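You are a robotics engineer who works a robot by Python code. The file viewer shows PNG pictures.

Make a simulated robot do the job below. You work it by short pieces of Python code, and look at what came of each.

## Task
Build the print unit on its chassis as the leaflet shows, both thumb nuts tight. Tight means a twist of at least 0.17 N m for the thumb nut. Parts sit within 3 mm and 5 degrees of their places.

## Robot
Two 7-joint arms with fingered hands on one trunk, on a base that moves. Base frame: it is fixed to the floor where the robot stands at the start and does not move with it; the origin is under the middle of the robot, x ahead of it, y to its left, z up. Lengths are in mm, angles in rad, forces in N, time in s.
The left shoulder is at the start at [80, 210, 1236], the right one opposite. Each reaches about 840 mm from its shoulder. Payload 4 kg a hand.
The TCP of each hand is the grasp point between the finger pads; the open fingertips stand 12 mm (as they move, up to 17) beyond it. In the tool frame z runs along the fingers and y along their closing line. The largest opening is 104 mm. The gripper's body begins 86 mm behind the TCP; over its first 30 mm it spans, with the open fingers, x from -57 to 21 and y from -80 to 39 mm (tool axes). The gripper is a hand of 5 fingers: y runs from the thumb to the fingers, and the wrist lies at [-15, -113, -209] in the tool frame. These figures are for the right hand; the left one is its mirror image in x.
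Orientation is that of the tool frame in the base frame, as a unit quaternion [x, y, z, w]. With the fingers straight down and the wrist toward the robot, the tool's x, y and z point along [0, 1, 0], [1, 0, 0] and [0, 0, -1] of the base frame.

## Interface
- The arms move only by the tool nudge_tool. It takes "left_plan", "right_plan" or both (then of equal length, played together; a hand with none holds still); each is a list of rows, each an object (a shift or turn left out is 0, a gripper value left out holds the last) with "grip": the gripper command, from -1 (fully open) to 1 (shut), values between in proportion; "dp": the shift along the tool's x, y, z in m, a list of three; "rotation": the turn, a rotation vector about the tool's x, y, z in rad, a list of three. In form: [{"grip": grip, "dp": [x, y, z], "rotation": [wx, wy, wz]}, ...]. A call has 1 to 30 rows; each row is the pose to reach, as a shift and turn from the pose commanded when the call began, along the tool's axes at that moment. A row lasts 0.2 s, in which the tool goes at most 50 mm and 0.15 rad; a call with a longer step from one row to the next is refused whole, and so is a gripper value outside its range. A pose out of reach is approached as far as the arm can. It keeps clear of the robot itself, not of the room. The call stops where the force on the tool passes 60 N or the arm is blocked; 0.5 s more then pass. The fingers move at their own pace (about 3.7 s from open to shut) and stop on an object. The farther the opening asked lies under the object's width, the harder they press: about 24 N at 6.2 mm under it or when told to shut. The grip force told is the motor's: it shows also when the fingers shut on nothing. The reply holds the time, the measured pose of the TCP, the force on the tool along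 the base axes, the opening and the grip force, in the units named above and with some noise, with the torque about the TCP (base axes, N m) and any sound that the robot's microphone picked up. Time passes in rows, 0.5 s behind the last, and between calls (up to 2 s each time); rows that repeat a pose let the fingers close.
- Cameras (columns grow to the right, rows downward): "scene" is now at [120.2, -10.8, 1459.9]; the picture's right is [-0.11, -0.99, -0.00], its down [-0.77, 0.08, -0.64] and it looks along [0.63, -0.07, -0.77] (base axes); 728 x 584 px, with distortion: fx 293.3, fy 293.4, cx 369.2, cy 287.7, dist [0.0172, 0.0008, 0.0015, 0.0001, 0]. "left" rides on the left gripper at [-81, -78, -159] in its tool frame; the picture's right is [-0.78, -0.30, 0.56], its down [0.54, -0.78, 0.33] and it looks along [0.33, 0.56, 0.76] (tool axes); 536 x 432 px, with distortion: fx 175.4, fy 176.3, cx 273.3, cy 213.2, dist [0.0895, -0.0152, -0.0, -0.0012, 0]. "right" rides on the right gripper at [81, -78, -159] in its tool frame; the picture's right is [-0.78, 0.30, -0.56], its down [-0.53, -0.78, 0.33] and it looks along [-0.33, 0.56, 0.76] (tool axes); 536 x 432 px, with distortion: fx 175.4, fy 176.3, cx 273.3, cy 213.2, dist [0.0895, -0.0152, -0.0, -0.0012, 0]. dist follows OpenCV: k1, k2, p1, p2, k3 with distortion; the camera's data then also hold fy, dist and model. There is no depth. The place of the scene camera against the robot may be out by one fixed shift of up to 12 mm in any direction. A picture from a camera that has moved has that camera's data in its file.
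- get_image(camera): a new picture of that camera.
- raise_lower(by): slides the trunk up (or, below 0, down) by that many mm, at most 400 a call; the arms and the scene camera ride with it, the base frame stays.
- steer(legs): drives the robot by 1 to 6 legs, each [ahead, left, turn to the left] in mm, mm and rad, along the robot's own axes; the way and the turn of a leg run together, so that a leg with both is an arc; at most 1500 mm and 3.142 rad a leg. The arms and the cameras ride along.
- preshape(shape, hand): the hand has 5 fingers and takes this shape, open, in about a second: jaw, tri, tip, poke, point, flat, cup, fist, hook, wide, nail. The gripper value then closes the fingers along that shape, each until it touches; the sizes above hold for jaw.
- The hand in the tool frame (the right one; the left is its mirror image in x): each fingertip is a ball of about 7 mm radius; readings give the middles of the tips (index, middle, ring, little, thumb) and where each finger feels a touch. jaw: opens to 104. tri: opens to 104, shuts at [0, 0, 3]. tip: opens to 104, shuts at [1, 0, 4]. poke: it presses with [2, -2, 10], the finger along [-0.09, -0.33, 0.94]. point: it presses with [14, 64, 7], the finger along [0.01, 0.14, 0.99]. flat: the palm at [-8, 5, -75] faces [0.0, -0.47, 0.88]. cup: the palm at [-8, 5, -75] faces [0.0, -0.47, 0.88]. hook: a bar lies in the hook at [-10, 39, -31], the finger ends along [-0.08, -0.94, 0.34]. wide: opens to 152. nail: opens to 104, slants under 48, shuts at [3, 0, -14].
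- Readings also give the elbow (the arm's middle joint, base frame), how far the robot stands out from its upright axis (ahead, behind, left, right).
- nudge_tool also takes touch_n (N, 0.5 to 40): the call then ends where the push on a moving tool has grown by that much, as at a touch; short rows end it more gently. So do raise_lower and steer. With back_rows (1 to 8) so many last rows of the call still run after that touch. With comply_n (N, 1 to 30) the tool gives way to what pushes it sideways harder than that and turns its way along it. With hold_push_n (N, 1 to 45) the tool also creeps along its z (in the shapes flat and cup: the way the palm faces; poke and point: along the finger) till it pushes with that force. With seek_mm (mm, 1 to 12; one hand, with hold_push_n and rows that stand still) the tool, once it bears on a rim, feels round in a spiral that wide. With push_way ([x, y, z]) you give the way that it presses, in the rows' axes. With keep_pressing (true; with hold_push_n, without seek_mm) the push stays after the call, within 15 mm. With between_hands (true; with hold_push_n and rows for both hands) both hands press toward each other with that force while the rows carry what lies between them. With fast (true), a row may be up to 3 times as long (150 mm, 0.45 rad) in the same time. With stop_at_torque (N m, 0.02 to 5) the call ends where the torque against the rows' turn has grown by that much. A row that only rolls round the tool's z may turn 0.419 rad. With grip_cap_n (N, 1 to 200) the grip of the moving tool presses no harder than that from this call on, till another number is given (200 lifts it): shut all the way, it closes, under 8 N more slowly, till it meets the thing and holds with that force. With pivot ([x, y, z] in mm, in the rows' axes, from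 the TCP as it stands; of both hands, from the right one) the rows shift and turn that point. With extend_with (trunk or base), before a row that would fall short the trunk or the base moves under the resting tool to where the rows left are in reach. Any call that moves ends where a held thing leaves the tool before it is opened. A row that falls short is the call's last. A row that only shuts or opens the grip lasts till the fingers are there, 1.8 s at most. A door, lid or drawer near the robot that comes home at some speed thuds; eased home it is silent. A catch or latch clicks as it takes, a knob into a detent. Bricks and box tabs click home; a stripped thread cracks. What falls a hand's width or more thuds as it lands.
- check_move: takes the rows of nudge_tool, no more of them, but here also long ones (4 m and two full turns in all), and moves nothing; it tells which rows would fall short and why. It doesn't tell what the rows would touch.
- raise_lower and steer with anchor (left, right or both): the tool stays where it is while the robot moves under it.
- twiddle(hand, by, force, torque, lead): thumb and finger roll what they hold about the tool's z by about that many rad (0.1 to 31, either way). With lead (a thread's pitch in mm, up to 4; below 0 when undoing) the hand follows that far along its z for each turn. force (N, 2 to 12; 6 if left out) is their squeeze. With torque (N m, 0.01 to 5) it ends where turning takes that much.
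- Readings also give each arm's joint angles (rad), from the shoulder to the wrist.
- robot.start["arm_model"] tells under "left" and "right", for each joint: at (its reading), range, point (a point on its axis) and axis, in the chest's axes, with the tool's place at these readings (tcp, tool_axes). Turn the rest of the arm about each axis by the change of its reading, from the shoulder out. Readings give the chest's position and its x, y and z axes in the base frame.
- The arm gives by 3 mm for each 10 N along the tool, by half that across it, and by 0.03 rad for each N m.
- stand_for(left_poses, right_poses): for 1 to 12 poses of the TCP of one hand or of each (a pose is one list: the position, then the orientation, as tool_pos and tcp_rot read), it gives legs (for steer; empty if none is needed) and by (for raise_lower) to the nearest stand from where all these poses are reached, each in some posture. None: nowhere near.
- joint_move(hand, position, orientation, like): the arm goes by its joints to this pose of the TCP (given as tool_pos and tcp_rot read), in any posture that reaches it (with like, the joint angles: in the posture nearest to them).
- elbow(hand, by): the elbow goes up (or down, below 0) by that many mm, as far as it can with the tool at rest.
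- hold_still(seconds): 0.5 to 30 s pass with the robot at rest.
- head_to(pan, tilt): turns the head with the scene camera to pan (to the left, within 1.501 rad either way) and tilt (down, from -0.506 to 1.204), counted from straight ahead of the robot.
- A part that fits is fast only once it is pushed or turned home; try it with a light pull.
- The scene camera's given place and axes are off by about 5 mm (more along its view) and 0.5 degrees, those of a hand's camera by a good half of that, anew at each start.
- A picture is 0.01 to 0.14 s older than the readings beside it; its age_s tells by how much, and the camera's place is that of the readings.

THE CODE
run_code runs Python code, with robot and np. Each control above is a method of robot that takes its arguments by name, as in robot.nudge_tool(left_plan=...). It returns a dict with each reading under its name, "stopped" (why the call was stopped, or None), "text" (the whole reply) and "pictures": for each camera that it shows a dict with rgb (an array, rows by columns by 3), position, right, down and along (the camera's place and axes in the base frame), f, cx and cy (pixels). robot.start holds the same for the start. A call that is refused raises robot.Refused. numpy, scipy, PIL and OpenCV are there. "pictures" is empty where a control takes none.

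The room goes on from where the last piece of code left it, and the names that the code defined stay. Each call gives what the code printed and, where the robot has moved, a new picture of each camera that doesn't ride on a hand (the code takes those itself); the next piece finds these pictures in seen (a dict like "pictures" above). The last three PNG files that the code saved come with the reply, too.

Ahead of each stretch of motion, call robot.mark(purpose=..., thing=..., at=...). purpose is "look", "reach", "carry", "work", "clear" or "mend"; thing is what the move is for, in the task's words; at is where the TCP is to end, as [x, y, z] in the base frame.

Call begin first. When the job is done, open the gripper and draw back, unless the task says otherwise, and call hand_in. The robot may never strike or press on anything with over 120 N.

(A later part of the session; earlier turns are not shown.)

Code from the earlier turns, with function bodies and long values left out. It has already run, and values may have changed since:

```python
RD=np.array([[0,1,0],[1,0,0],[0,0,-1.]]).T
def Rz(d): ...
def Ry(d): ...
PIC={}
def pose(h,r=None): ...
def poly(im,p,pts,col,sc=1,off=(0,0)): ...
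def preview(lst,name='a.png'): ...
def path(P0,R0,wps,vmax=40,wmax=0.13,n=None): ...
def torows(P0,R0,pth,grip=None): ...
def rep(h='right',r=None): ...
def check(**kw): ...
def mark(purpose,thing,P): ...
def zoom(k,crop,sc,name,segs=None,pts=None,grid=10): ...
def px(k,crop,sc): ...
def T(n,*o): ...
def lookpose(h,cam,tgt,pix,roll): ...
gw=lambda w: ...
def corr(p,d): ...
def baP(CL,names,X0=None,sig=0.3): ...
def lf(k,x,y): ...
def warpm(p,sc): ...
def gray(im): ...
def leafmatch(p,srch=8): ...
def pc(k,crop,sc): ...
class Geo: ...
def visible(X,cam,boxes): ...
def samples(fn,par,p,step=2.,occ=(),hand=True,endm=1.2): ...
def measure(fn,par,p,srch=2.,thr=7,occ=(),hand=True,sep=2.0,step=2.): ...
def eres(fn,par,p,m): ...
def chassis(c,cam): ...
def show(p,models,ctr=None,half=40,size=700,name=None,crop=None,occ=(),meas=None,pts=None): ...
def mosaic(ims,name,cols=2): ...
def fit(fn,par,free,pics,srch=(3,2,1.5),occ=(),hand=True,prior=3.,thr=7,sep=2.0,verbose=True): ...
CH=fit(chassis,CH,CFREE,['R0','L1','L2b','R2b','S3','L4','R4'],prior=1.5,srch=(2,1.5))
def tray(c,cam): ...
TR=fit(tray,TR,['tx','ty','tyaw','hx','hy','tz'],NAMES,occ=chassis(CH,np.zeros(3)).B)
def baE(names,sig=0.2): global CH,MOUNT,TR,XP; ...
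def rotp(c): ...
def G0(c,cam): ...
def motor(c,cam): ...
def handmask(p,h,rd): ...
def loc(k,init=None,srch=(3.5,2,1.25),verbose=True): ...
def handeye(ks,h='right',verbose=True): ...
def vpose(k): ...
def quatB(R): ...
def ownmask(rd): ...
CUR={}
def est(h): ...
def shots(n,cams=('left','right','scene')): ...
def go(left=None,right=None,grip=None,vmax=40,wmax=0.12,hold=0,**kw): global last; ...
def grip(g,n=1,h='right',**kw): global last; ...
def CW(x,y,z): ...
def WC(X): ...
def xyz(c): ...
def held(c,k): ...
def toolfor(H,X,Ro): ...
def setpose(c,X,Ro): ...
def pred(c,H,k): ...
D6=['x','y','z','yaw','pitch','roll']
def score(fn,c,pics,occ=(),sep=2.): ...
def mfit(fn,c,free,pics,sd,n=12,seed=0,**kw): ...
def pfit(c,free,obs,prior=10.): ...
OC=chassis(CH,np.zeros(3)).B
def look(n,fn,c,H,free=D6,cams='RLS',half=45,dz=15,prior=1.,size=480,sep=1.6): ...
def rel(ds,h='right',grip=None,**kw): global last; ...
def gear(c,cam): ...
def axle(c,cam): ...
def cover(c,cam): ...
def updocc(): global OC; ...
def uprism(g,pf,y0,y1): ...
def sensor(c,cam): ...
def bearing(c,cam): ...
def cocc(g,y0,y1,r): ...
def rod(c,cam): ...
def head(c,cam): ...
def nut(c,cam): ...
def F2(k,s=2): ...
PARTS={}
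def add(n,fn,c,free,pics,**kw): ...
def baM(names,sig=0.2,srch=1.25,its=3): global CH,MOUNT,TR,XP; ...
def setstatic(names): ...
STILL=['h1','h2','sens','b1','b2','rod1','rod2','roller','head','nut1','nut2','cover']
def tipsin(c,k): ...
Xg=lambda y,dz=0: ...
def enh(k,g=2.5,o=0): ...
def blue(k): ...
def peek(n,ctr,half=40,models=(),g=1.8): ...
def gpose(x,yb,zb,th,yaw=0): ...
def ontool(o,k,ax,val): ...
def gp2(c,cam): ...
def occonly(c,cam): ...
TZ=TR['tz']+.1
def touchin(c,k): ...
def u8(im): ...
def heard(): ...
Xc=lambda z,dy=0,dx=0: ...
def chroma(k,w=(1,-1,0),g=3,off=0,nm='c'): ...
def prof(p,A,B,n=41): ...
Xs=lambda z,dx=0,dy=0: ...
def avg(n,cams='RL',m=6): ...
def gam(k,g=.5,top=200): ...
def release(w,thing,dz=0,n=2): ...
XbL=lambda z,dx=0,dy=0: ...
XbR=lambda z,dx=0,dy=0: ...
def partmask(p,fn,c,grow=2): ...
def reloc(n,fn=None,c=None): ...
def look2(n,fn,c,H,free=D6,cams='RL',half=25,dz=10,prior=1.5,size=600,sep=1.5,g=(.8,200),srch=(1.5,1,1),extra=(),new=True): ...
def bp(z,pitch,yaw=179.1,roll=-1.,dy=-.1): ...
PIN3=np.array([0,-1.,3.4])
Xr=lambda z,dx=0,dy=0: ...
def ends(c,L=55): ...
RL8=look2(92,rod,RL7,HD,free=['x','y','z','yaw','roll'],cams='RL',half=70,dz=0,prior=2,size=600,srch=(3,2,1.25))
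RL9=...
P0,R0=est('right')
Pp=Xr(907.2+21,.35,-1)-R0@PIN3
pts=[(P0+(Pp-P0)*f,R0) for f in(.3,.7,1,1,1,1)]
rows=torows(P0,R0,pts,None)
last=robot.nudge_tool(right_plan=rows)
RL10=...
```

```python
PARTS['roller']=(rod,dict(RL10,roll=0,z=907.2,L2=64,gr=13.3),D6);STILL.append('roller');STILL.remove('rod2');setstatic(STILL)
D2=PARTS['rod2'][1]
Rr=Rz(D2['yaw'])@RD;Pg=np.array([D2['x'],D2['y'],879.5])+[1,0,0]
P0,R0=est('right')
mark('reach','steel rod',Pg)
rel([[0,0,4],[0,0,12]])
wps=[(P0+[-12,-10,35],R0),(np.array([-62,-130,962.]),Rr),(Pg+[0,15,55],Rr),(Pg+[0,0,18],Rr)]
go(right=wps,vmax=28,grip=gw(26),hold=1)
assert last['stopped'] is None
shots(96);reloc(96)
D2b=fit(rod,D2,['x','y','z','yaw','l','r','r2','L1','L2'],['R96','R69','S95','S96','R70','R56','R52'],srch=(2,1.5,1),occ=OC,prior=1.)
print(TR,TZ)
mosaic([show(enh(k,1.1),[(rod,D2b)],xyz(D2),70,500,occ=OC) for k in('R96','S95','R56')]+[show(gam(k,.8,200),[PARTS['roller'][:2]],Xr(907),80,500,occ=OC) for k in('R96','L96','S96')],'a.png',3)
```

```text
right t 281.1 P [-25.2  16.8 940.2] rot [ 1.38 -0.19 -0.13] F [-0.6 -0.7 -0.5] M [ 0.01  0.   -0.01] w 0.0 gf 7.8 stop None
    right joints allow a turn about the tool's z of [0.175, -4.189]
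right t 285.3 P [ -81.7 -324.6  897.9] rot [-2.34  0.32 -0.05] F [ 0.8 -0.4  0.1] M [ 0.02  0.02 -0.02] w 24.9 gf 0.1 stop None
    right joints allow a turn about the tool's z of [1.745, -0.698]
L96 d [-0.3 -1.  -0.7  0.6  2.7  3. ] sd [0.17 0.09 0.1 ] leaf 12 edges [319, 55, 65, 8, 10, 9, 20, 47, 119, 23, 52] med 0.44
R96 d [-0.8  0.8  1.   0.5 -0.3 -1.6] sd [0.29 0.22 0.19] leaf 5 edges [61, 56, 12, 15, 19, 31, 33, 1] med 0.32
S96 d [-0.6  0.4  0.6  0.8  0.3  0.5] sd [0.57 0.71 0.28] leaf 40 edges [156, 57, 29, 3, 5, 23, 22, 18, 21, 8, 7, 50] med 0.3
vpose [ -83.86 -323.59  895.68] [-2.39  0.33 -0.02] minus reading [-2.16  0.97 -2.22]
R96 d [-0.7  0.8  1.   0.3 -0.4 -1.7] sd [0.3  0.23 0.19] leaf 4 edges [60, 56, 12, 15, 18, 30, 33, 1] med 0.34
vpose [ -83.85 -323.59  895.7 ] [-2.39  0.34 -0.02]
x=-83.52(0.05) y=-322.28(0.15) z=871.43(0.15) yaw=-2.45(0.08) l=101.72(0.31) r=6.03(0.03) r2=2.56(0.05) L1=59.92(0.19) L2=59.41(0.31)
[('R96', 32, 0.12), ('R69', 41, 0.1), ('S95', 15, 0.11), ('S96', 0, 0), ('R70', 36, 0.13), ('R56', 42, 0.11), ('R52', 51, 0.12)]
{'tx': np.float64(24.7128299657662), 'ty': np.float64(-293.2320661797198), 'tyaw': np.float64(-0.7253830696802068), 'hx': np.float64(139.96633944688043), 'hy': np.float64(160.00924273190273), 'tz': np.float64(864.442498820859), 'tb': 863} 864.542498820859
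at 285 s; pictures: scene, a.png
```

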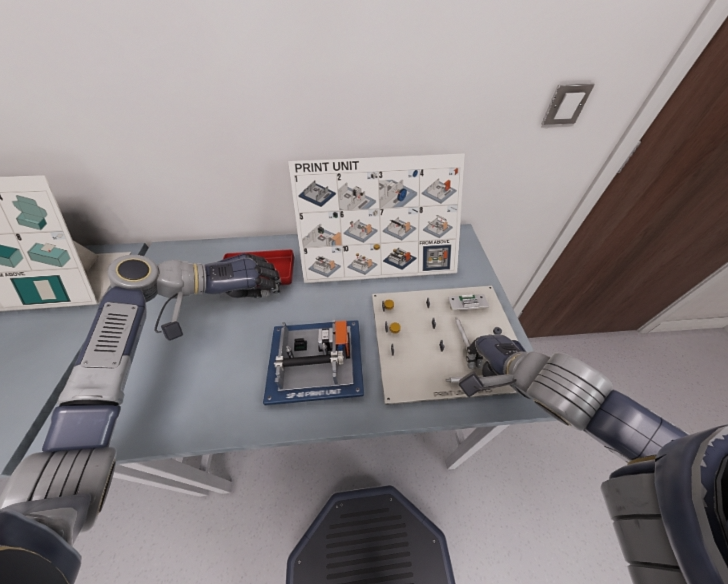

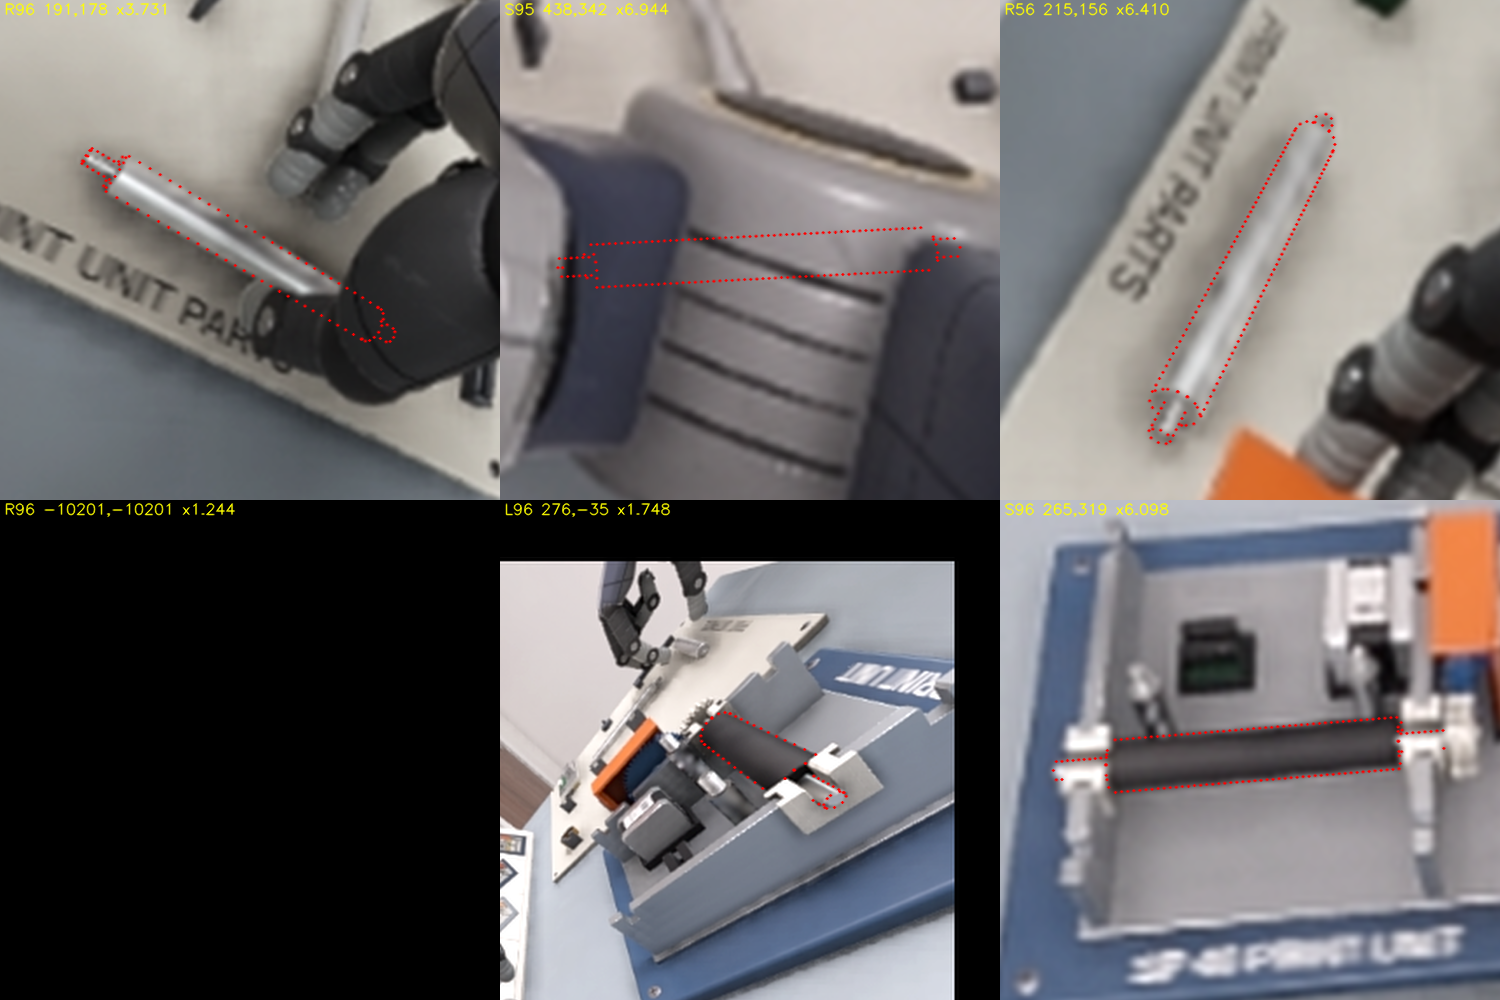

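```python
Rr=Rz(D2b['yaw'])@RD;Pg=np.array([D2b['x']+.8,D2b['y'],878.3])
go(right=[(Pg+[0,0,10],Rr),(Pg,Rr)],vmax=2.5,touch_n=3,grip=gw(22),grip_cap_n=10)
shots(97);tipsin(D2b,'R97');print(last['right_fingertips'])
mosaic([show(enh(k,1.3),[(rod,D2b)],xyz(D2),35,600,occ=OC) for k in('R97','L97')],'a.png',2)
```

```text
right t 287.3 P [ -80.1 -323.2  881.7] rot [-2.34 -0.28 -0.2 ] F [-0.4  0.5 -0.9] M [-0.04  0.01 -0.01] w 22.7 gf 0.0 stop None
    right joints allow a turn about the tool's z of [1.92, -0.698]
L97 d [-0.3 -0.9 -0.7  0.6  2.6  2.9] sd [0.17 0.1  0.1 ] leaf 12 edges [324, 53, 65, 8, 10, 9, 19, 46, 119, 29, 55] med 0.42
R97 d [-0.   0.8  0.7 -0.3 -0.7 -0.9] sd [0.3  0.22 0.19] leaf 3 edges [18, 54, 14, 15, 21, 30, 33] med 0.31
S97 d [-0.5  0.5  0.6  0.9  0.4  0.5] sd [0.57 0.7  0.27] leaf 40 edges [158, 56, 29, 3, 4, 26, 23, 18, 21, 8, 7, 49] med 0.31
vpose [ -81.46 -322.42  881.84] [-2.39 -0.16 -0.03] minus reading [-1.38  0.79  0.14]
tips in part frame [[19.7, 8.4, 6.0], [-16.9, -0.2, 8.1]]
[[8.4, 17.6, 4.5], [-9.8, 18.3, 4.0], [-25.0, -6.7, -55.9], [-36.1, -7.7, -60.6], [-0.1, -19.0, 2.3]]
at 287 s; pictures: scene, a.png
```

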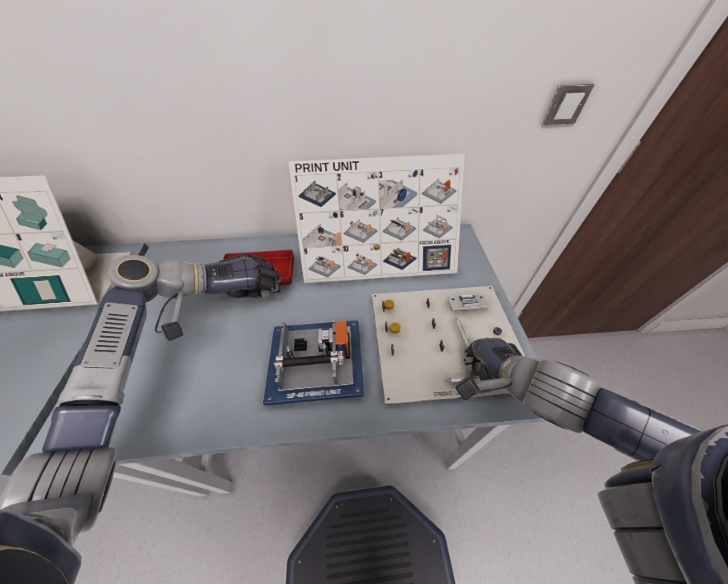

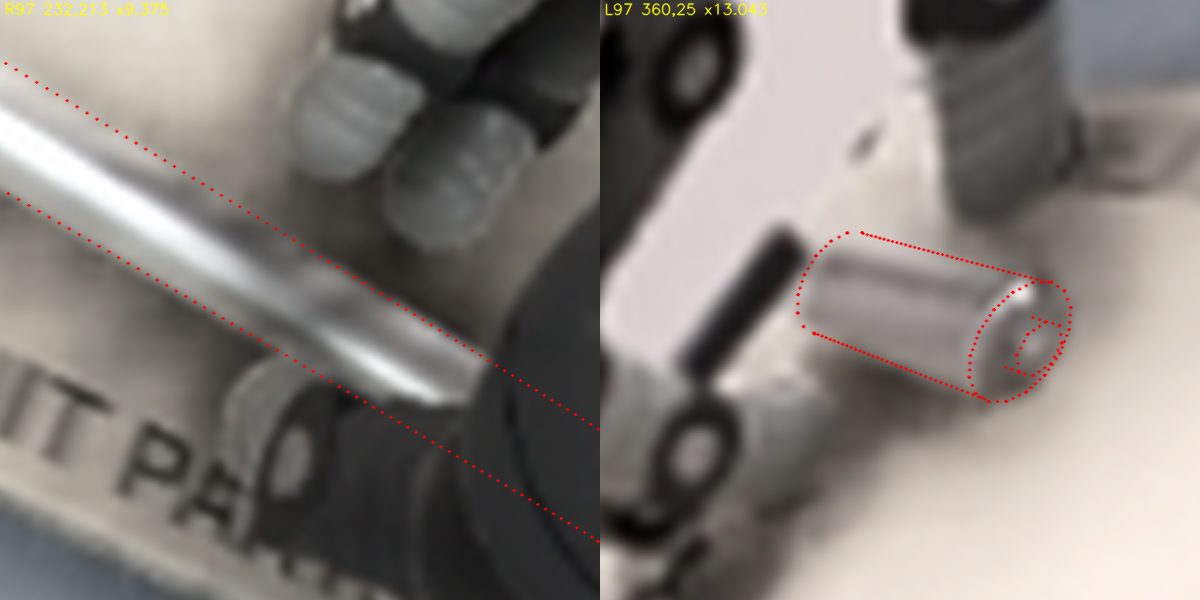

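```python
Rr2=Rz(D2b['yaw'])@Ry(-2)@RD
go(right=[(Pg+[0,0,1.5],Rr2),(Pg+[0,0,-2.5],Rr2)],vmax=.9,wmax=.02,touch_n=3)
shots(98);tipsin(D2b,'R98')
if last['stopped'] and last['right_wrist_force'][2]>1.2: rel([[0,0,.5]])
grip(1,2)
D2c=look2(99,rod,dict(D2b,roll=0),None,free=['x','y','z','yaw','roll'],cams='RL',half=65,dz=0,prior=dict(x=2,y=1,z=1,yaw=2,roll=.5),srch=(2.5,1.5,1),g=(1,220));print(last['right_fingertips'])
```

```text
right t 288.7 P [ -82.9 -322.3  880.6] rot [-2.5  -1.49 -0.09] F [0.6 0.5 3.3] M [ 0.03  0.05 -0.06] w 21.5 gf 0.2 stop stopped in row 5 (right hand): the force on the tool changed by as much as was asked; the commanded pose now lies on the row's line, as far along as the tool got
    right_touch [None, None, None, None, [3.9, -21.5, 12.0]]
    right joints allow a turn about the tool's z of [1.222, -0.698]
    stopped in row 5 (right hand) the force on the tool changed by as much as was asked; the commanded pose now lies on the row's line, as far along as the tool got
L98 d [-0.4 -0.9 -0.5  0.6  2.9  2.8] sd [0.17 0.09 0.11] leaf 11 edges [315, 54, 65, 8, 10, 9, 20, 46, 119, 26, 55] med 0.43
R98 d [ 0.4  0.5  1.8 -0.3 -1.5 -1. ] sd [0.33 0.21 0.19] leaf 4 edges [13, 53, 13, 15, 19, 30, 34] med 0.37
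S98 d [-0.4  0.4  0.8  0.8  0.3  0.6] sd [0.56 0.68 0.27] leaf 40 edges [156, 57, 28, 3, 5, 22, 22, 18, 21, 8, 7, 49] med 0.3
vpose [ -83.15 -322.66  879.52] [-2.4  -1.35 -0.12] minus reading [-0.28 -0.33 -1.08]
tips in part frame [[18.1, 8.0, 4.0], [-18.6, -0.5, 5.3]]
right t 289.0 P [ -82.7 -322.   881. ] rot [-2.44 -1.84 -0.2 ] F [-0.6 -0.   2.2] M [ 0.01  0.04 -0.02] w 20.8 gf 0.0 stop None
    right_touch [None, None, None, None, [2.9, -21.3, 12.5]]
    right joints allow a turn about the tool's z of [1.222, -0.698]
right t 290.7 P [ -82.8 -322.2  880.7] rot [-2.44 -2.   -0.18] F [-0.5 -0.4  1.2] M [0. 0. 0.] w 7.2 gf 9.8 stop None
    right_mean force [-0.07, 0.12, 2.08]
    right_touch [[9.1, 5.9, 4.7], [-8.8, 5.9, 5.3], None, None, [-0.4, -5.3, 4.9]]
    right joints allow a turn about the tool's z of [1.222, -0.698]
[8.9, 11.0, 4.0] [0.0, -10.5, 2.9]
L99 d [-0.3 -0.9 -0.6  0.6  2.7  3.2] sd [0.17 0.1  0.1 ] leaf 12 edges [313, 54, 67, 8, 11, 8, 20, 46, 119, 26, 52] med 0.43
R99 d [ 0.5  1.1  0.1 -0.6 -0.5  0.2] sd [0.29 0.21 0.19] leaf 4 edges [20, 53, 13, 17, 18, 31, 32] med 0.38
S99 d [-0.4  0.4  0.6  0.8  0.3  0.5] sd [0.57 0.68 0.27] leaf 40 edges [154, 57, 28, 3, 4, 23, 22, 18, 21, 8, 7, 50] med 0.32
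vpose [ -82.99 -322.38  880.02] [-2.37 -1.8  -0.11] minus reading [-0.18 -0.17 -0.68]
R99 d [ 0.6  1.1  0.1 -0.7 -0.5  0.2] sd [0.3  0.21 0.19] leaf 4 edges [20, 54, 13, 17, 19, 30, 32] med 0.37
vpose [ -82.97 -322.38  880.03] [-2.38 -1.8  -0.11]
pred {'x': -83.52, 'y': -322.28, 'z': 871.43, 'yaw': -2.45, 'pitch': 0.0, 'roll': 0.0}
x=-81.29(0.20) y=-322.94(0.26) z=871.22(0.27) yaw=-2.02(0.31) roll=0.22(0.34)
[('R99', 30, 0.22), ('L99', 36, 0.21)]
in chassis frame [ -77.3  -327.71  871.22]
touch in part frame [[4.4, 9.6, 4.3], [4.3, -8.3, 3.7], [-6.8, 0.1, 3.8]]
[[8.9, 11.0, 4.0], [-8.9, 11.0, 4.6], [-24.5, -7.2, -62.1], [-35.7, -7.8, -68.0], [0.0, -10.5, 2.9]]
at 291 s; pictures: scene, a.png
```

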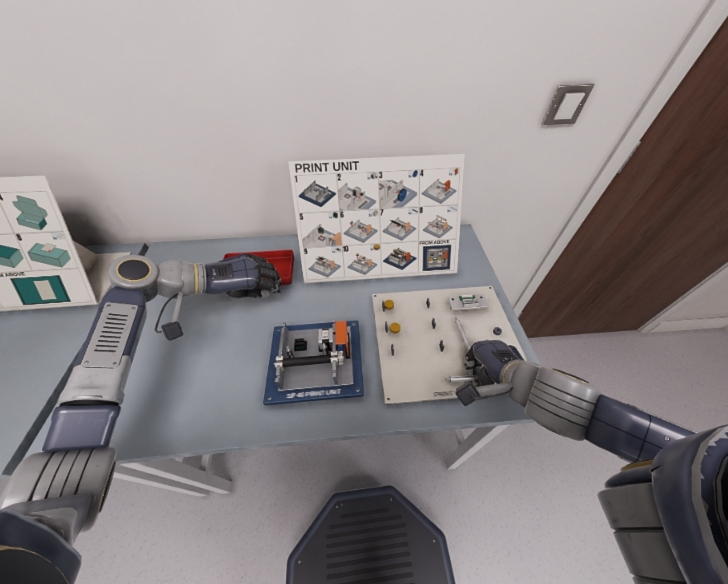

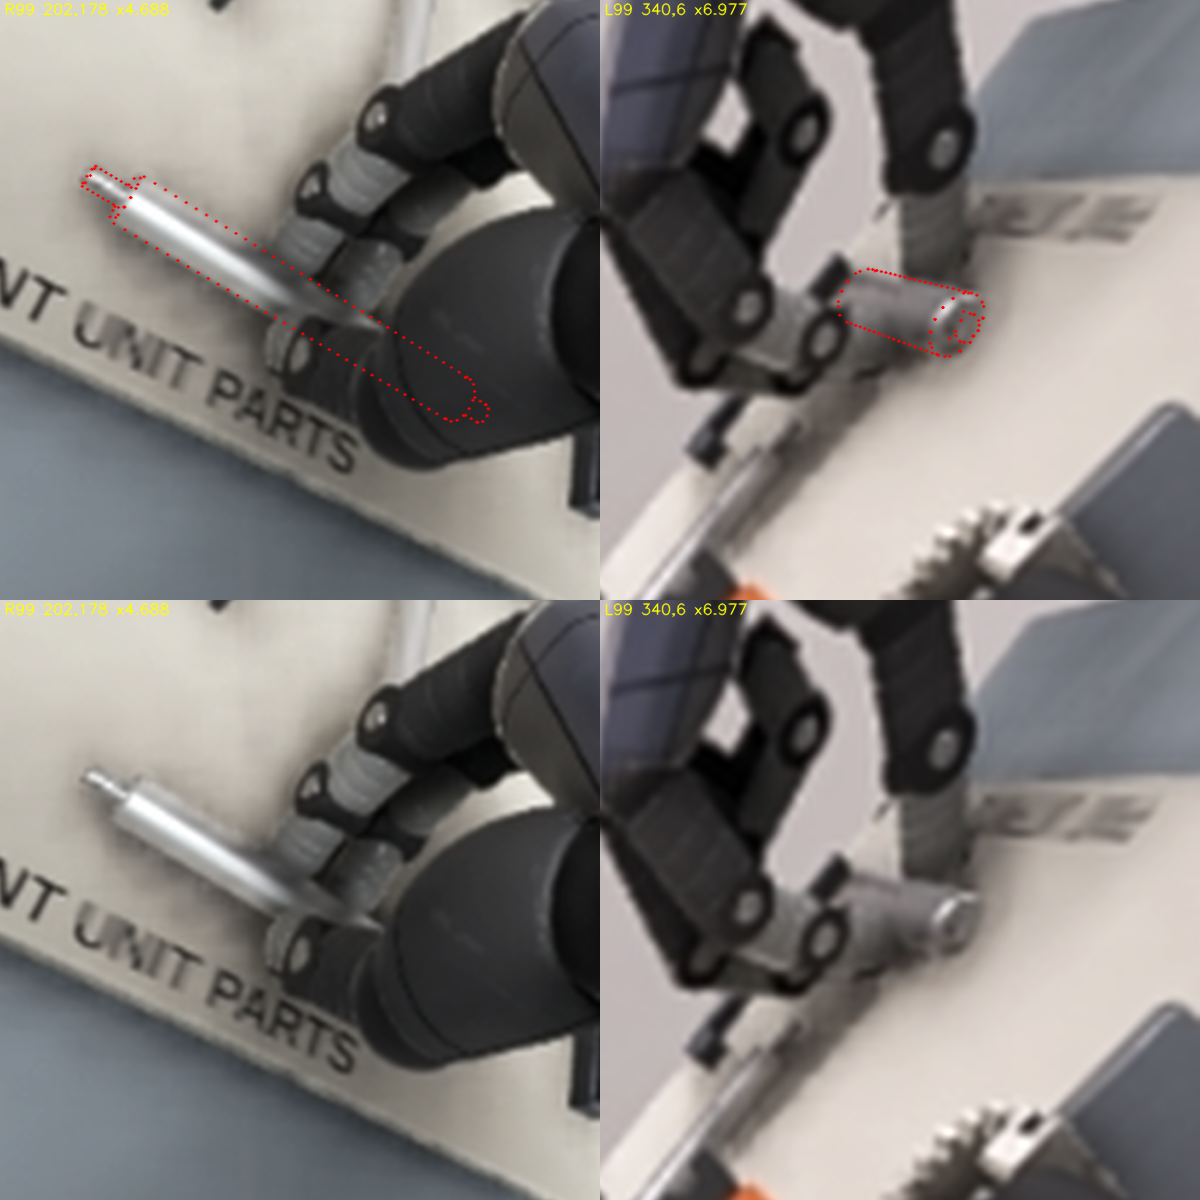

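```python
HD=held(dict(D2c,pitch=0),'R99')
XdN=lambda z,dx=0,dy=0:CW(-56.5+dx,13.9+dy,z);XdF=lambda z,dx=0,dy=0:CW(56.43+dx,13.9+dy,z)
Ro=Rz(CH['yaw'])@Ry(-17)
mark('carry','steel rod',toolfor(HD,XdN(907.3),Ro)[0])
rel([[0,0,1.5],[0,0,3.5],[0,0,6],[0,0,6],[0,0,6]]);print(last['right_fingertips'])
D2d=look2(100,rod,D2c,HD,free=['x','y','z','yaw','roll'],cams='RL',half=65,dz=0,prior=2,srch=(2.5,1.5,1),g=(1,220));print(HD[0],held(D2d,'R100')[0])
```

```text
right t 292.2 P [ -82.7 -322.6  887.1] rot [-2.44 -2.   -0.18] F [0.9 0.1 1.4] M [-0.03 -0.   -0.01] w 5.7 gf 5.7 stop None
    right_mean force [-0.32, -0.2, 1.09]
    right_touch [None, [-5.6, 5.3, 9.3], None, None, [-0.3, -2.7, 7.9]]
    right joints allow a turn about the tool's z of [1.92, -0.698]
[[7.8, 8.9, 2.8], [-9.6, 8.3, 2.4], [-24.4, -5.8, -62.6], [-36.2, -7.2, -66.9], [-0.1, -3.7, 1.3]]
L100 d [-0.3 -0.9 -0.7  0.6  2.6  2.9] sd [0.17 0.1  0.1 ] leaf 12 edges [318, 55, 68, 8, 11, 9, 19, 46, 119, 29, 55] med 0.44
R100 d [ 0.1  0.1  0.2 -0.5 -0.5 -1.5] sd [0.27 0.19 0.17] leaf 5 edges [45, 55, 13, 16, 18, 33, 33] med 0.32
S100 d [-0.4  0.4  0.6  0.8  0.3  0.4] sd [0.57 0.69 0.27] leaf 40 edges [154, 56, 28, 3, 4, 23, 23, 18, 21, 8, 7, 50] med 0.32
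vpose [ -83.03 -322.09  886.05] [-2.38 -1.83 -0.14] minus reading [-0.36  0.49 -1.05]
R100 d [ 0.1  0.1  0.2 -0.4 -0.5 -1.4] sd [0.27 0.19 0.18] leaf 5 edges [44, 55, 13, 16, 19, 33, 32] med 0.32
vpose [ -83.03 -322.09  886.02] [-2.38 -1.84 -0.14]
pred {'x': -81.34, 'y': -322.65, 'z': 877.2, 'yaw': -2.02, 'pitch': -0.05, 'roll': 0.19}
x=-80.43(0.24) y=-322.60(0.37) z=877.81(0.36) yaw=-2.70(0.29) roll=-1.83(0.39)
[('R100', 19, 0.19), ('L100', 35, 0.27)]
in chassis frame [ -76.45 -327.36  877.81]
touch in part frame [[3.0, -5.2, -1.1], [-5.1, 0.1, 0.2]]
[-0.484  1.427  8.866] [-0.4    2.351  8.291]
at 292 s; pictures: scene, a.png
```

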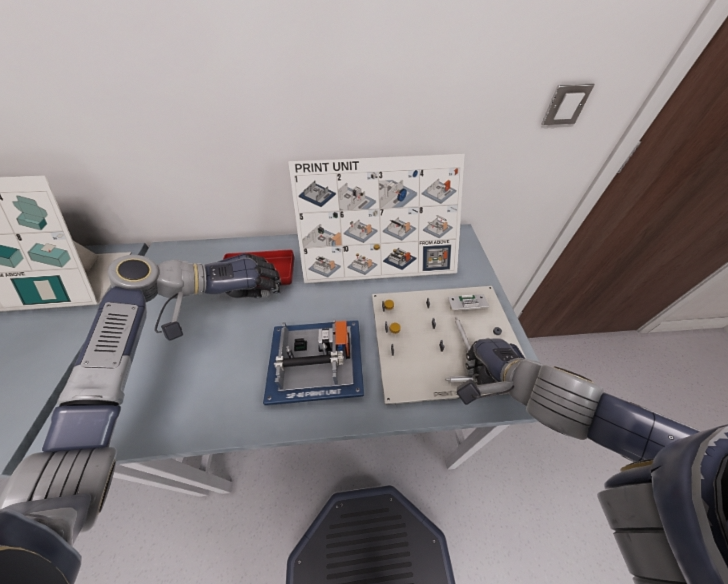

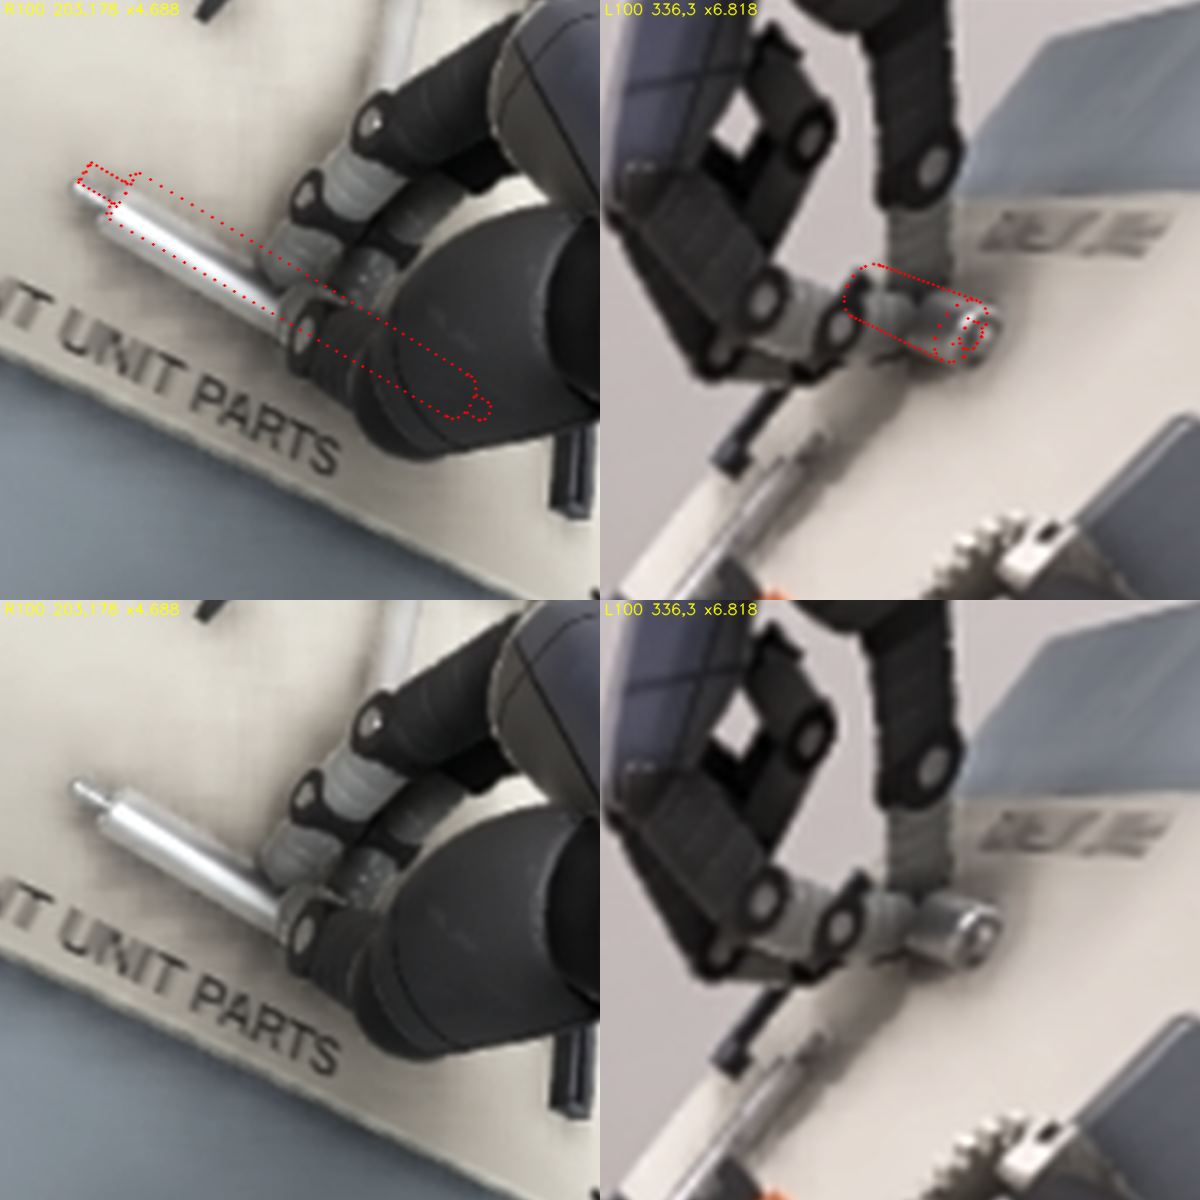

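```python
P0,R0=est('right');mark('mend','steel rod',P0+[0,0,-25])
grip(gw(22),2)
rel([[0,0,5],[0,0,12]])
assert last['stopped'] is None or pose('right')[0][2]>896
last=robot.preshape(shape='nail',hand='right');rep();print(last['right_fingertips'])
shots(101);reloc(101)
D2e=mfit(rod,D2b,['x','y','yaw'],['R101','L101'],[2,.5,1.5],occ=OC,n=10)
mosaic([show(enh(k,1.1),[(rod,D2e)],xyz(D2),70,600,occ=OC) for k in('R101','L101')],'a.png',2)
for k in PIC:
    if k[0]=='R' and PIC[k].get('rd',{}).get('right_shape')=='nail': r=PIC[k]['rd'];print(k,r['right_width'],r['right_fingertips'],r.get('right_touch'),vpose(k)[0].round(1))
```

```text
right t 293.7 P [ -82.6 -322.8  886.9] rot [-2.44 -2.   -0.18] F [-0.4  0.7 -0.5] M [-0.02 -0.02  0.  ] w 21.0 gf 0.0 stop None
    right_mean force [-0.01, -0.01, 0.63]
    right joints allow a turn about the tool's z of [1.92, -0.698]
[8.4, 18.5, 3.6] [-0.7, -20.5, 2.5]
right t 294.5 P [ -82.3 -321.7  897.4] rot [-2.44 -2.   -0.18] F [-0.2  1.  -0.2] M [-0.01 -0.    0.01] w 21.0 gf 0.1 stop None
    right joints allow a turn about the tool's z of [1.92, -0.698]
right t 295.4 P [ -82.2 -321.8  897.2] rot [-2.44 -2.   -0.18] F [-0.1  0.5 -0.3] M [ 0.01  0.01 -0.02] w 98.9 gf 0.1 stop None
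[[0.9, 59.2, 1.9], [-8.8, -3.3, -44.3], [-26.2, -7.0, -54.4], [-35.5, -8.6, -61.6], [0.7, -58.9, 2.1]]
L101 d [-0.3 -0.9 -0.7  0.6  2.7  3.2] sd [0.18 0.09 0.1 ] leaf 12 edges [310, 60, 68, 8, 11, 9, 20, 46, 119, 22, 54] med 0.42
R101 d [ 0.4  0.4 -0.7 -1.5 -0.3 -1.9] sd [0.29 0.23 0.2 ] leaf 6 edges [76, 53, 11, 15, 18, 33, 32, 7] med 0.35
S101 d [-0.6  0.4  0.6  0.8  0.3  0.4] sd [0.57 0.7  0.27] leaf 40 edges [157, 55, 29, 3, 4, 23, 22, 18, 21, 8, 7, 50] med 0.31
vpose [ -83.12 -321.22  897.87] [-2.38 -1.8  -0.16] minus reading [-0.9   0.56  0.67]
R101 d [ 0.4  0.4 -0.7 -1.5 -0.3 -2. ] sd [0.29 0.24 0.2 ] leaf 6 edges [75, 54, 11, 15, 17, 33, 32, 7] med 0.33
vpose [ -83.12 -321.23  897.88] [-2.38 -1.8  -0.16]
44.0 [-84.48, -322.71, -3.07]
44.0 [-84.47, -322.72, -3.08]
43.9 [-84.47, -322.64, -3.05]
x=-84.48(0.09) y=-322.70(0.25) yaw=-3.06(0.18)
[('R101', 36, 0.08), ('L101', 36, 0.33)]
R33 26.9 [[1.5, 19.2, -13.9], [-7.7, -3.9, -47.3], [-24.9, -6.8, -55.1], [-37.6, -8.4, -61.4], [1.7, -21.7, -15.1]] None [  26.9 -142.4  916.2]
R34 27.8 [[2.4, 20.9, -14.0], [-7.7, -3.9, -47.3], [-24.9, -6.8, -55.1], [-37.6, -8.4, -61.4], [1.7, -21.7, -15.1]] None [  18.  -144.5  870.1]
R35 10.3 [[3.4, 7.9, -13.4], [-7.5, -3.8, -55.9], [-24.7, -6.9, -62.7], [-35.3, -6.6, -68.5], [1.9, -18.1, -14.9]] [[5.0, 5.5, -10.6], None, None, None, [3.7, -11.8, -11.4]] [  18.  -144.5  868.2]
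R36 9.6 [[3.4, 7.9, -13.4], [-8.3, -2.7, -58.6], [-25.0, -4.3, -65.9], [-36.6, -5.4, -71.6], [2.8, -18.0, -15.0]] [[3.4, 2.5, -10.4], None, None, None, [3.6, -13.1, -11.9]] [  22.  -138.   886.1]
R37 10.0 [[3.4, 7.9, -13.4], [-8.3, -2.7, -58.6], [-25.0, -4.3, -65.9], [-36.6, -5.4, -71.6], [2.8, -18.0, -15.0]] [[3.1, 2.5, -10.0], None, None, None, [4.1, -12.5, -11.1]] [  25.5 -420.3  889.2]
R38 10.6 [[4.7, 6.8, -14.1], [-8.9, -3.6, -54.4], [-25.1, -5.2, -61.7], [-37.5, -7.0, -68.8], [2.1, -19.0, -13.6]] [[3.6, 1.8, -9.1], None, None, None, [3.6, -14.0, -7.9]] [  25.5 -419.1  886.6]
R39 9.3 [[3.5, 8.4, -13.7], [-8.9, -3.6, -54.4], [-25.5, -5.8, -61.5], [-35.9, -6.7, -66.7], [1.8, -18.1, -14.0]] [[4.1, 2.1, -7.7], None, None, None, [3.0, -12.4, -7.8]] [  26.1 -419.1  880.7]
R101 98.9 [[0.9, 59.2, 1.9], [-8.8, -3.3, -44.3], [-26.2, -7.0, -54.4], [-35.5, -8.6, -61.6], [0.7, -58.9, 2.1]] None [ -83.1 -321.2  897.9]
at 295 s; pictures: scene, a.png
```

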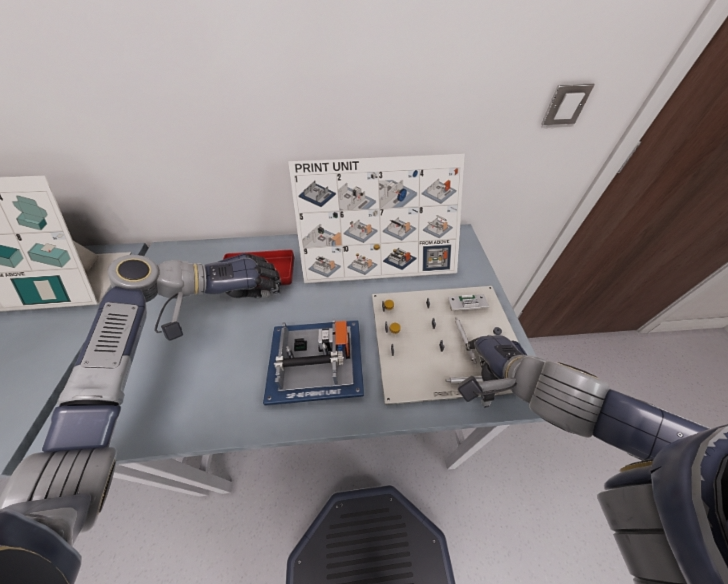

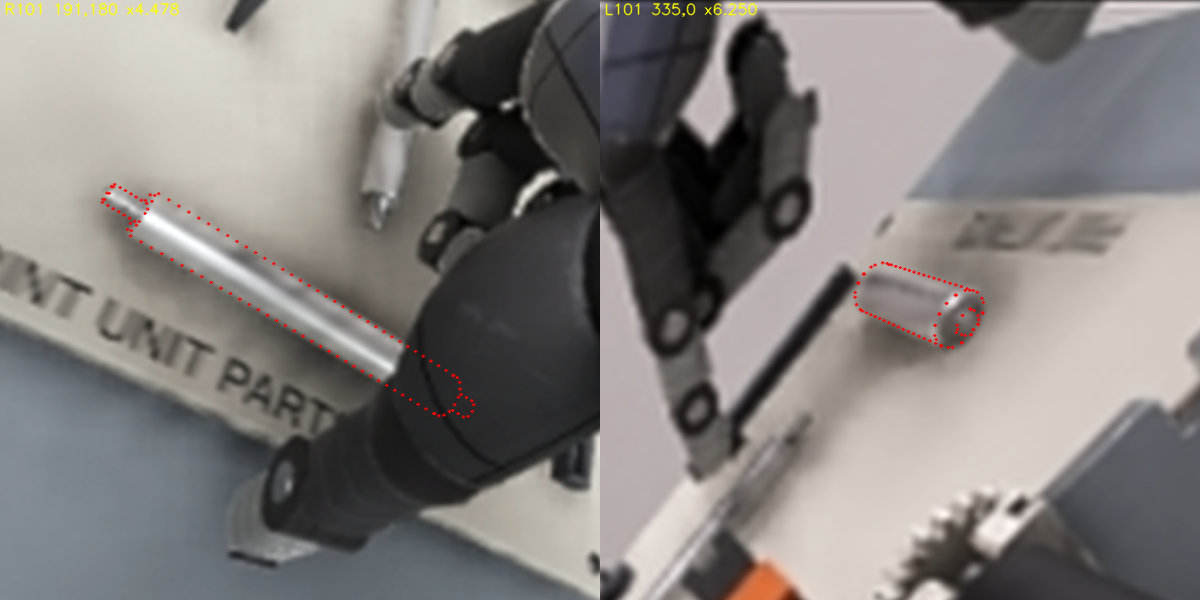

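```python
NP=np.array([2.4,-1.2,-14.4])
Rr=Rz(D2e['yaw'])@RD;Pg=np.array([D2e['x'],D2e['y'],865.4+7.5+4])-Rr@NP
P0,R0=est('right');P1=np.r_[Pg[:2],893]
pts=path(P0,R0,[(P1,Rr)],n=9)+path(P1,Rr,[(Pg,Rr)],n=6)
mark('reach','steel rod',Pg-[0,0,4])
last=robot.nudge_tool(right_plan=torows(P0,R0,pts,gw(24)));rep();assert last['stopped'] is None
shots(102);tipsin(D2e,'R102');print(last['right_fingertips'],Pg)
mosaic([show(enh(k,1.3),[(rod,D2e)],xyz(D2)+[10,0,5],50,600,occ=OC) for k in('R102','L102')],'a.png',2)
```

```text
right t 298.8 P [ -81.8 -326.7  862.9] rot [-3.42 -0.25 -0.04] F [-1.1  0.4 -0.5] M [-0.01 -0.   -0.03] w 25.0 gf 0.1 stop None
    right joints allow a turn about the tool's z of [1.92, -0.873]
L102 d [-0.4 -0.8 -0.6  0.6  2.9  3.3] sd [0.18 0.09 0.11] leaf 12 edges [313, 54, 67, 8, 10, 9, 20, 46, 119, 21, 54] med 0.42
R102 d [ 0.   0.6  0.6 -1.2 -0.5  0. ] sd [0.32 0.2  0.18] leaf 3 edges [54, 15, 15, 24, 33, 34] med 0.39
S102 d [-0.5  0.4  0.7  0.9  0.3  0.4] sd [0.57 0.68 0.27] leaf 40 edges [157, 58, 28, 3, 4, 23, 23, 18, 21, 8, 7, 50] med 0.29
vpose [ -83.46 -325.48  862.4 ] [-3.41 -0.11  0.07] minus reading [-1.7   1.25 -0.5 ]
tips in part frame [[20.9, -0.4, 3.7], [-18.8, -0.1, 5.8]]
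[[2.5, 19.7, -12.7], [-9.0, -4.2, -47.4], [-24.8, -6.8, -55.5], [-35.5, -8.3, -61.5], [2.5, -20.0, -14.9]] [ -83.41 -325.16  862.5 ]
at 299 s; pictures: scene, a.png
```

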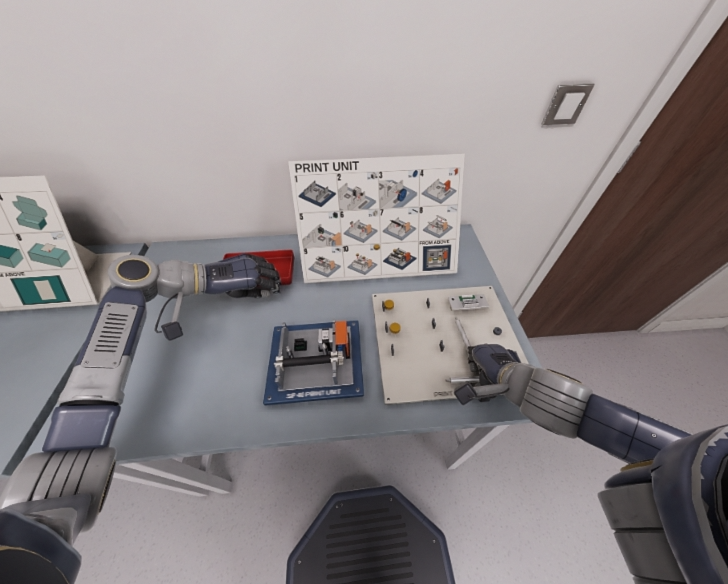

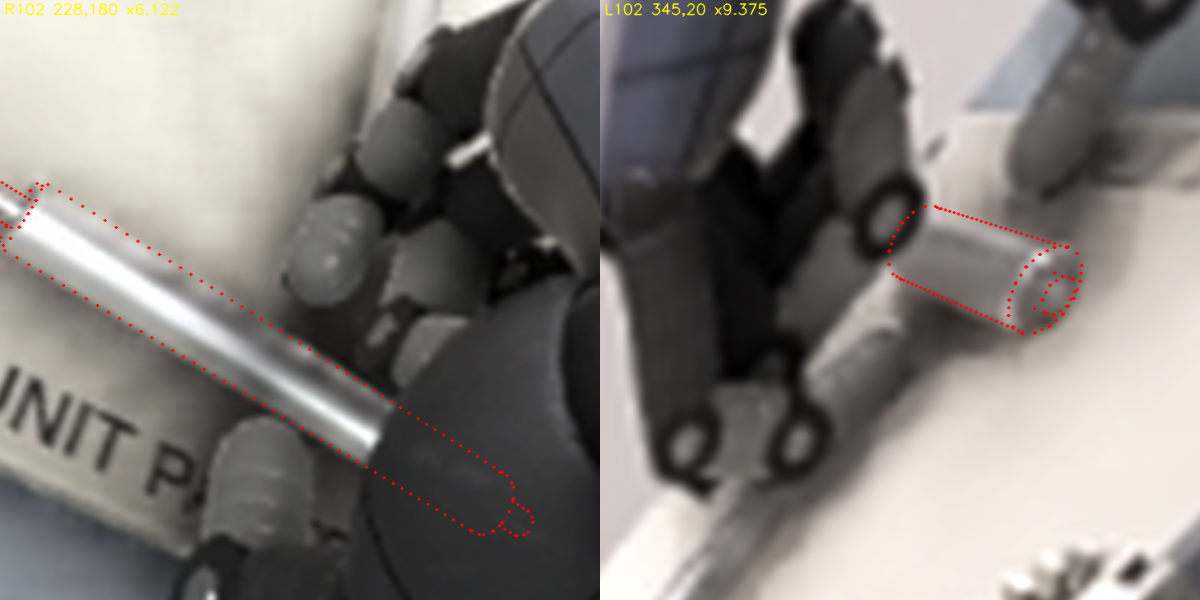

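```python
last=robot.nudge_tool(right_plan=[{}]*3,hold_push_n=3);rep()
last=robot.nudge_tool(right_plan=[{'grip':1.}]*2,hold_push_n=3,grip_cap_n=6);rep();print(last['right_fingertips'])
assert last['right_width']>2
mark('carry','steel rod',XdN(893))
rel([[0,0,8],[0,0,16],[0,0,16],[0,0,16]]);print(last['right_fingertips'])
shots(103);reloc(103);P,R=est('right')
t=np.array([x for x in last['right_touch'] if x]);X=P+R@t.mean(0)
D2f=mfit(rod,dict(D2e,x=X[0],z=X[2],roll=0),['x','y','z','yaw','roll'],['R103','L103'],[1.5,.5,1.5,3,2],occ=OC,n=16);touchin(D2f,'R103');tipsin(D2f,'R103')
mosaic([show(enh(k,1.2),ms,xyz(D2f),65,600,occ=OC) for ms in([(rod,D2f)],[]) for k in('R103','L103')],'a.png',2)
```

```text
right t 299.9 P [ -83.3 -325.4  860.4] rot [-3.42 -0.32  0.05] F [-0.   0.6  2.7] M [ 0.03 -0.02  0.03] w 25.3 gf 0.2 stop None
    right_mean force [0.21, -0.22, 1.37]
    right_touch [[5.7, 15.5, -6.8], None, None, None, None]
    right joints allow a turn about the tool's z of [1.92, -0.873]
right t 301.8 P [ -83.5 -325.7  860.3] rot [-3.49 -0.34 -0.11] F [0.6 0.9 4.1] M [ 0.02 -0.   -0.04] w 7.6 gf 6.5 stop None
    right_mean force [0.19, -1.01, 2.84]
    right_touch [[4.9, 5.8, -11.0], None, None, None, [2.3, -7.7, -15.1]]
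    right joints allow a turn about the tool's z of [1.92, -0.873]
[[4.1, 9.2, -14.0], [-9.0, -4.6, -53.7], [-25.9, -6.6, -61.7], [-35.5, -6.8, -67.0], [3.7, -12.6, -15.9]]
right t 302.8 P [ -83.3 -325.6  875.2] rot [-3.33 -0.16  0.02] F [-1.6 -0.9 -0.9] M [ 0.03 -0.02  0.01] w 7.5 gf 5.4 stop None
    right_mean force [0.05, 0.0, -0.07]
    right_touch [[3.6, 4.9, -12.6], None, None, None, [2.9, -7.1, -14.5]]
    right joints allow a turn about the tool's z of [1.92, -0.698]
[[4.1, 9.2, -14.0], [-8.5, -1.2, -59.3], [-24.6, -5.2, -64.8], [-36.8, -6.2, -71.2], [3.7, -12.6, -15.9]]
L103 d [-0.3 -0.8 -0.7  0.8  2.5  3. ] sd [0.17 0.1  0.1 ] leaf 12 edges [309, 54, 67, 8, 11, 8, 19, 46, 119, 25, 54] med 0.43
R103 d [-0.1  0.2  1.  -0.1 -0.5  0.7] sd [0.33 0.2  0.18] leaf 3 edges [56, 15, 18, 24, 33, 33] med 0.38
S103 d [-0.6  0.4  0.6  0.9  0.4  0.4] sd [0.57 0.69 0.27] leaf 40 edges [156, 57, 28, 3, 4, 24, 23, 18, 21, 8, 7, 50] med 0.3
vpose [ -83.76 -325.3   874.73] [-3.41 -0.12  0.03] minus reading [-0.41  0.31 -0.47]
R103 d [-0.2  0.2  1.  -0.2 -0.4  0.8] sd [0.34 0.21 0.18] leaf 3 edges [54, 15, 18, 24, 31, 32] med 0.36
vpose [ -83.79 -325.28  874.73] [-3.42 -0.12  0.02]
36.2 [-86.07, -320.81, 889.35, -5.25, -3.5]
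35.3 [-86.02, -321.58, 889.18, -5.12, -3.33]
34.5 [-84.03, -321.76, 885.59, -3.04, 0.11]
x=-86.04(0.23) y=-320.56(0.19) z=889.36(0.30) yaw=-5.25(0.28) roll=-3.55(0.32)
[('R103', 27, 0.08), ('L103', 33, 0.16)]
touch in part frame [[7.4, -0.6, -2.1], [-4.5, -1.8, -0.3]]
tips in part frame [[11.7, -0.1, -0.6], [-10.1, -1.3, 1.2]]
at 303 s; pictures: scene, a.png
```

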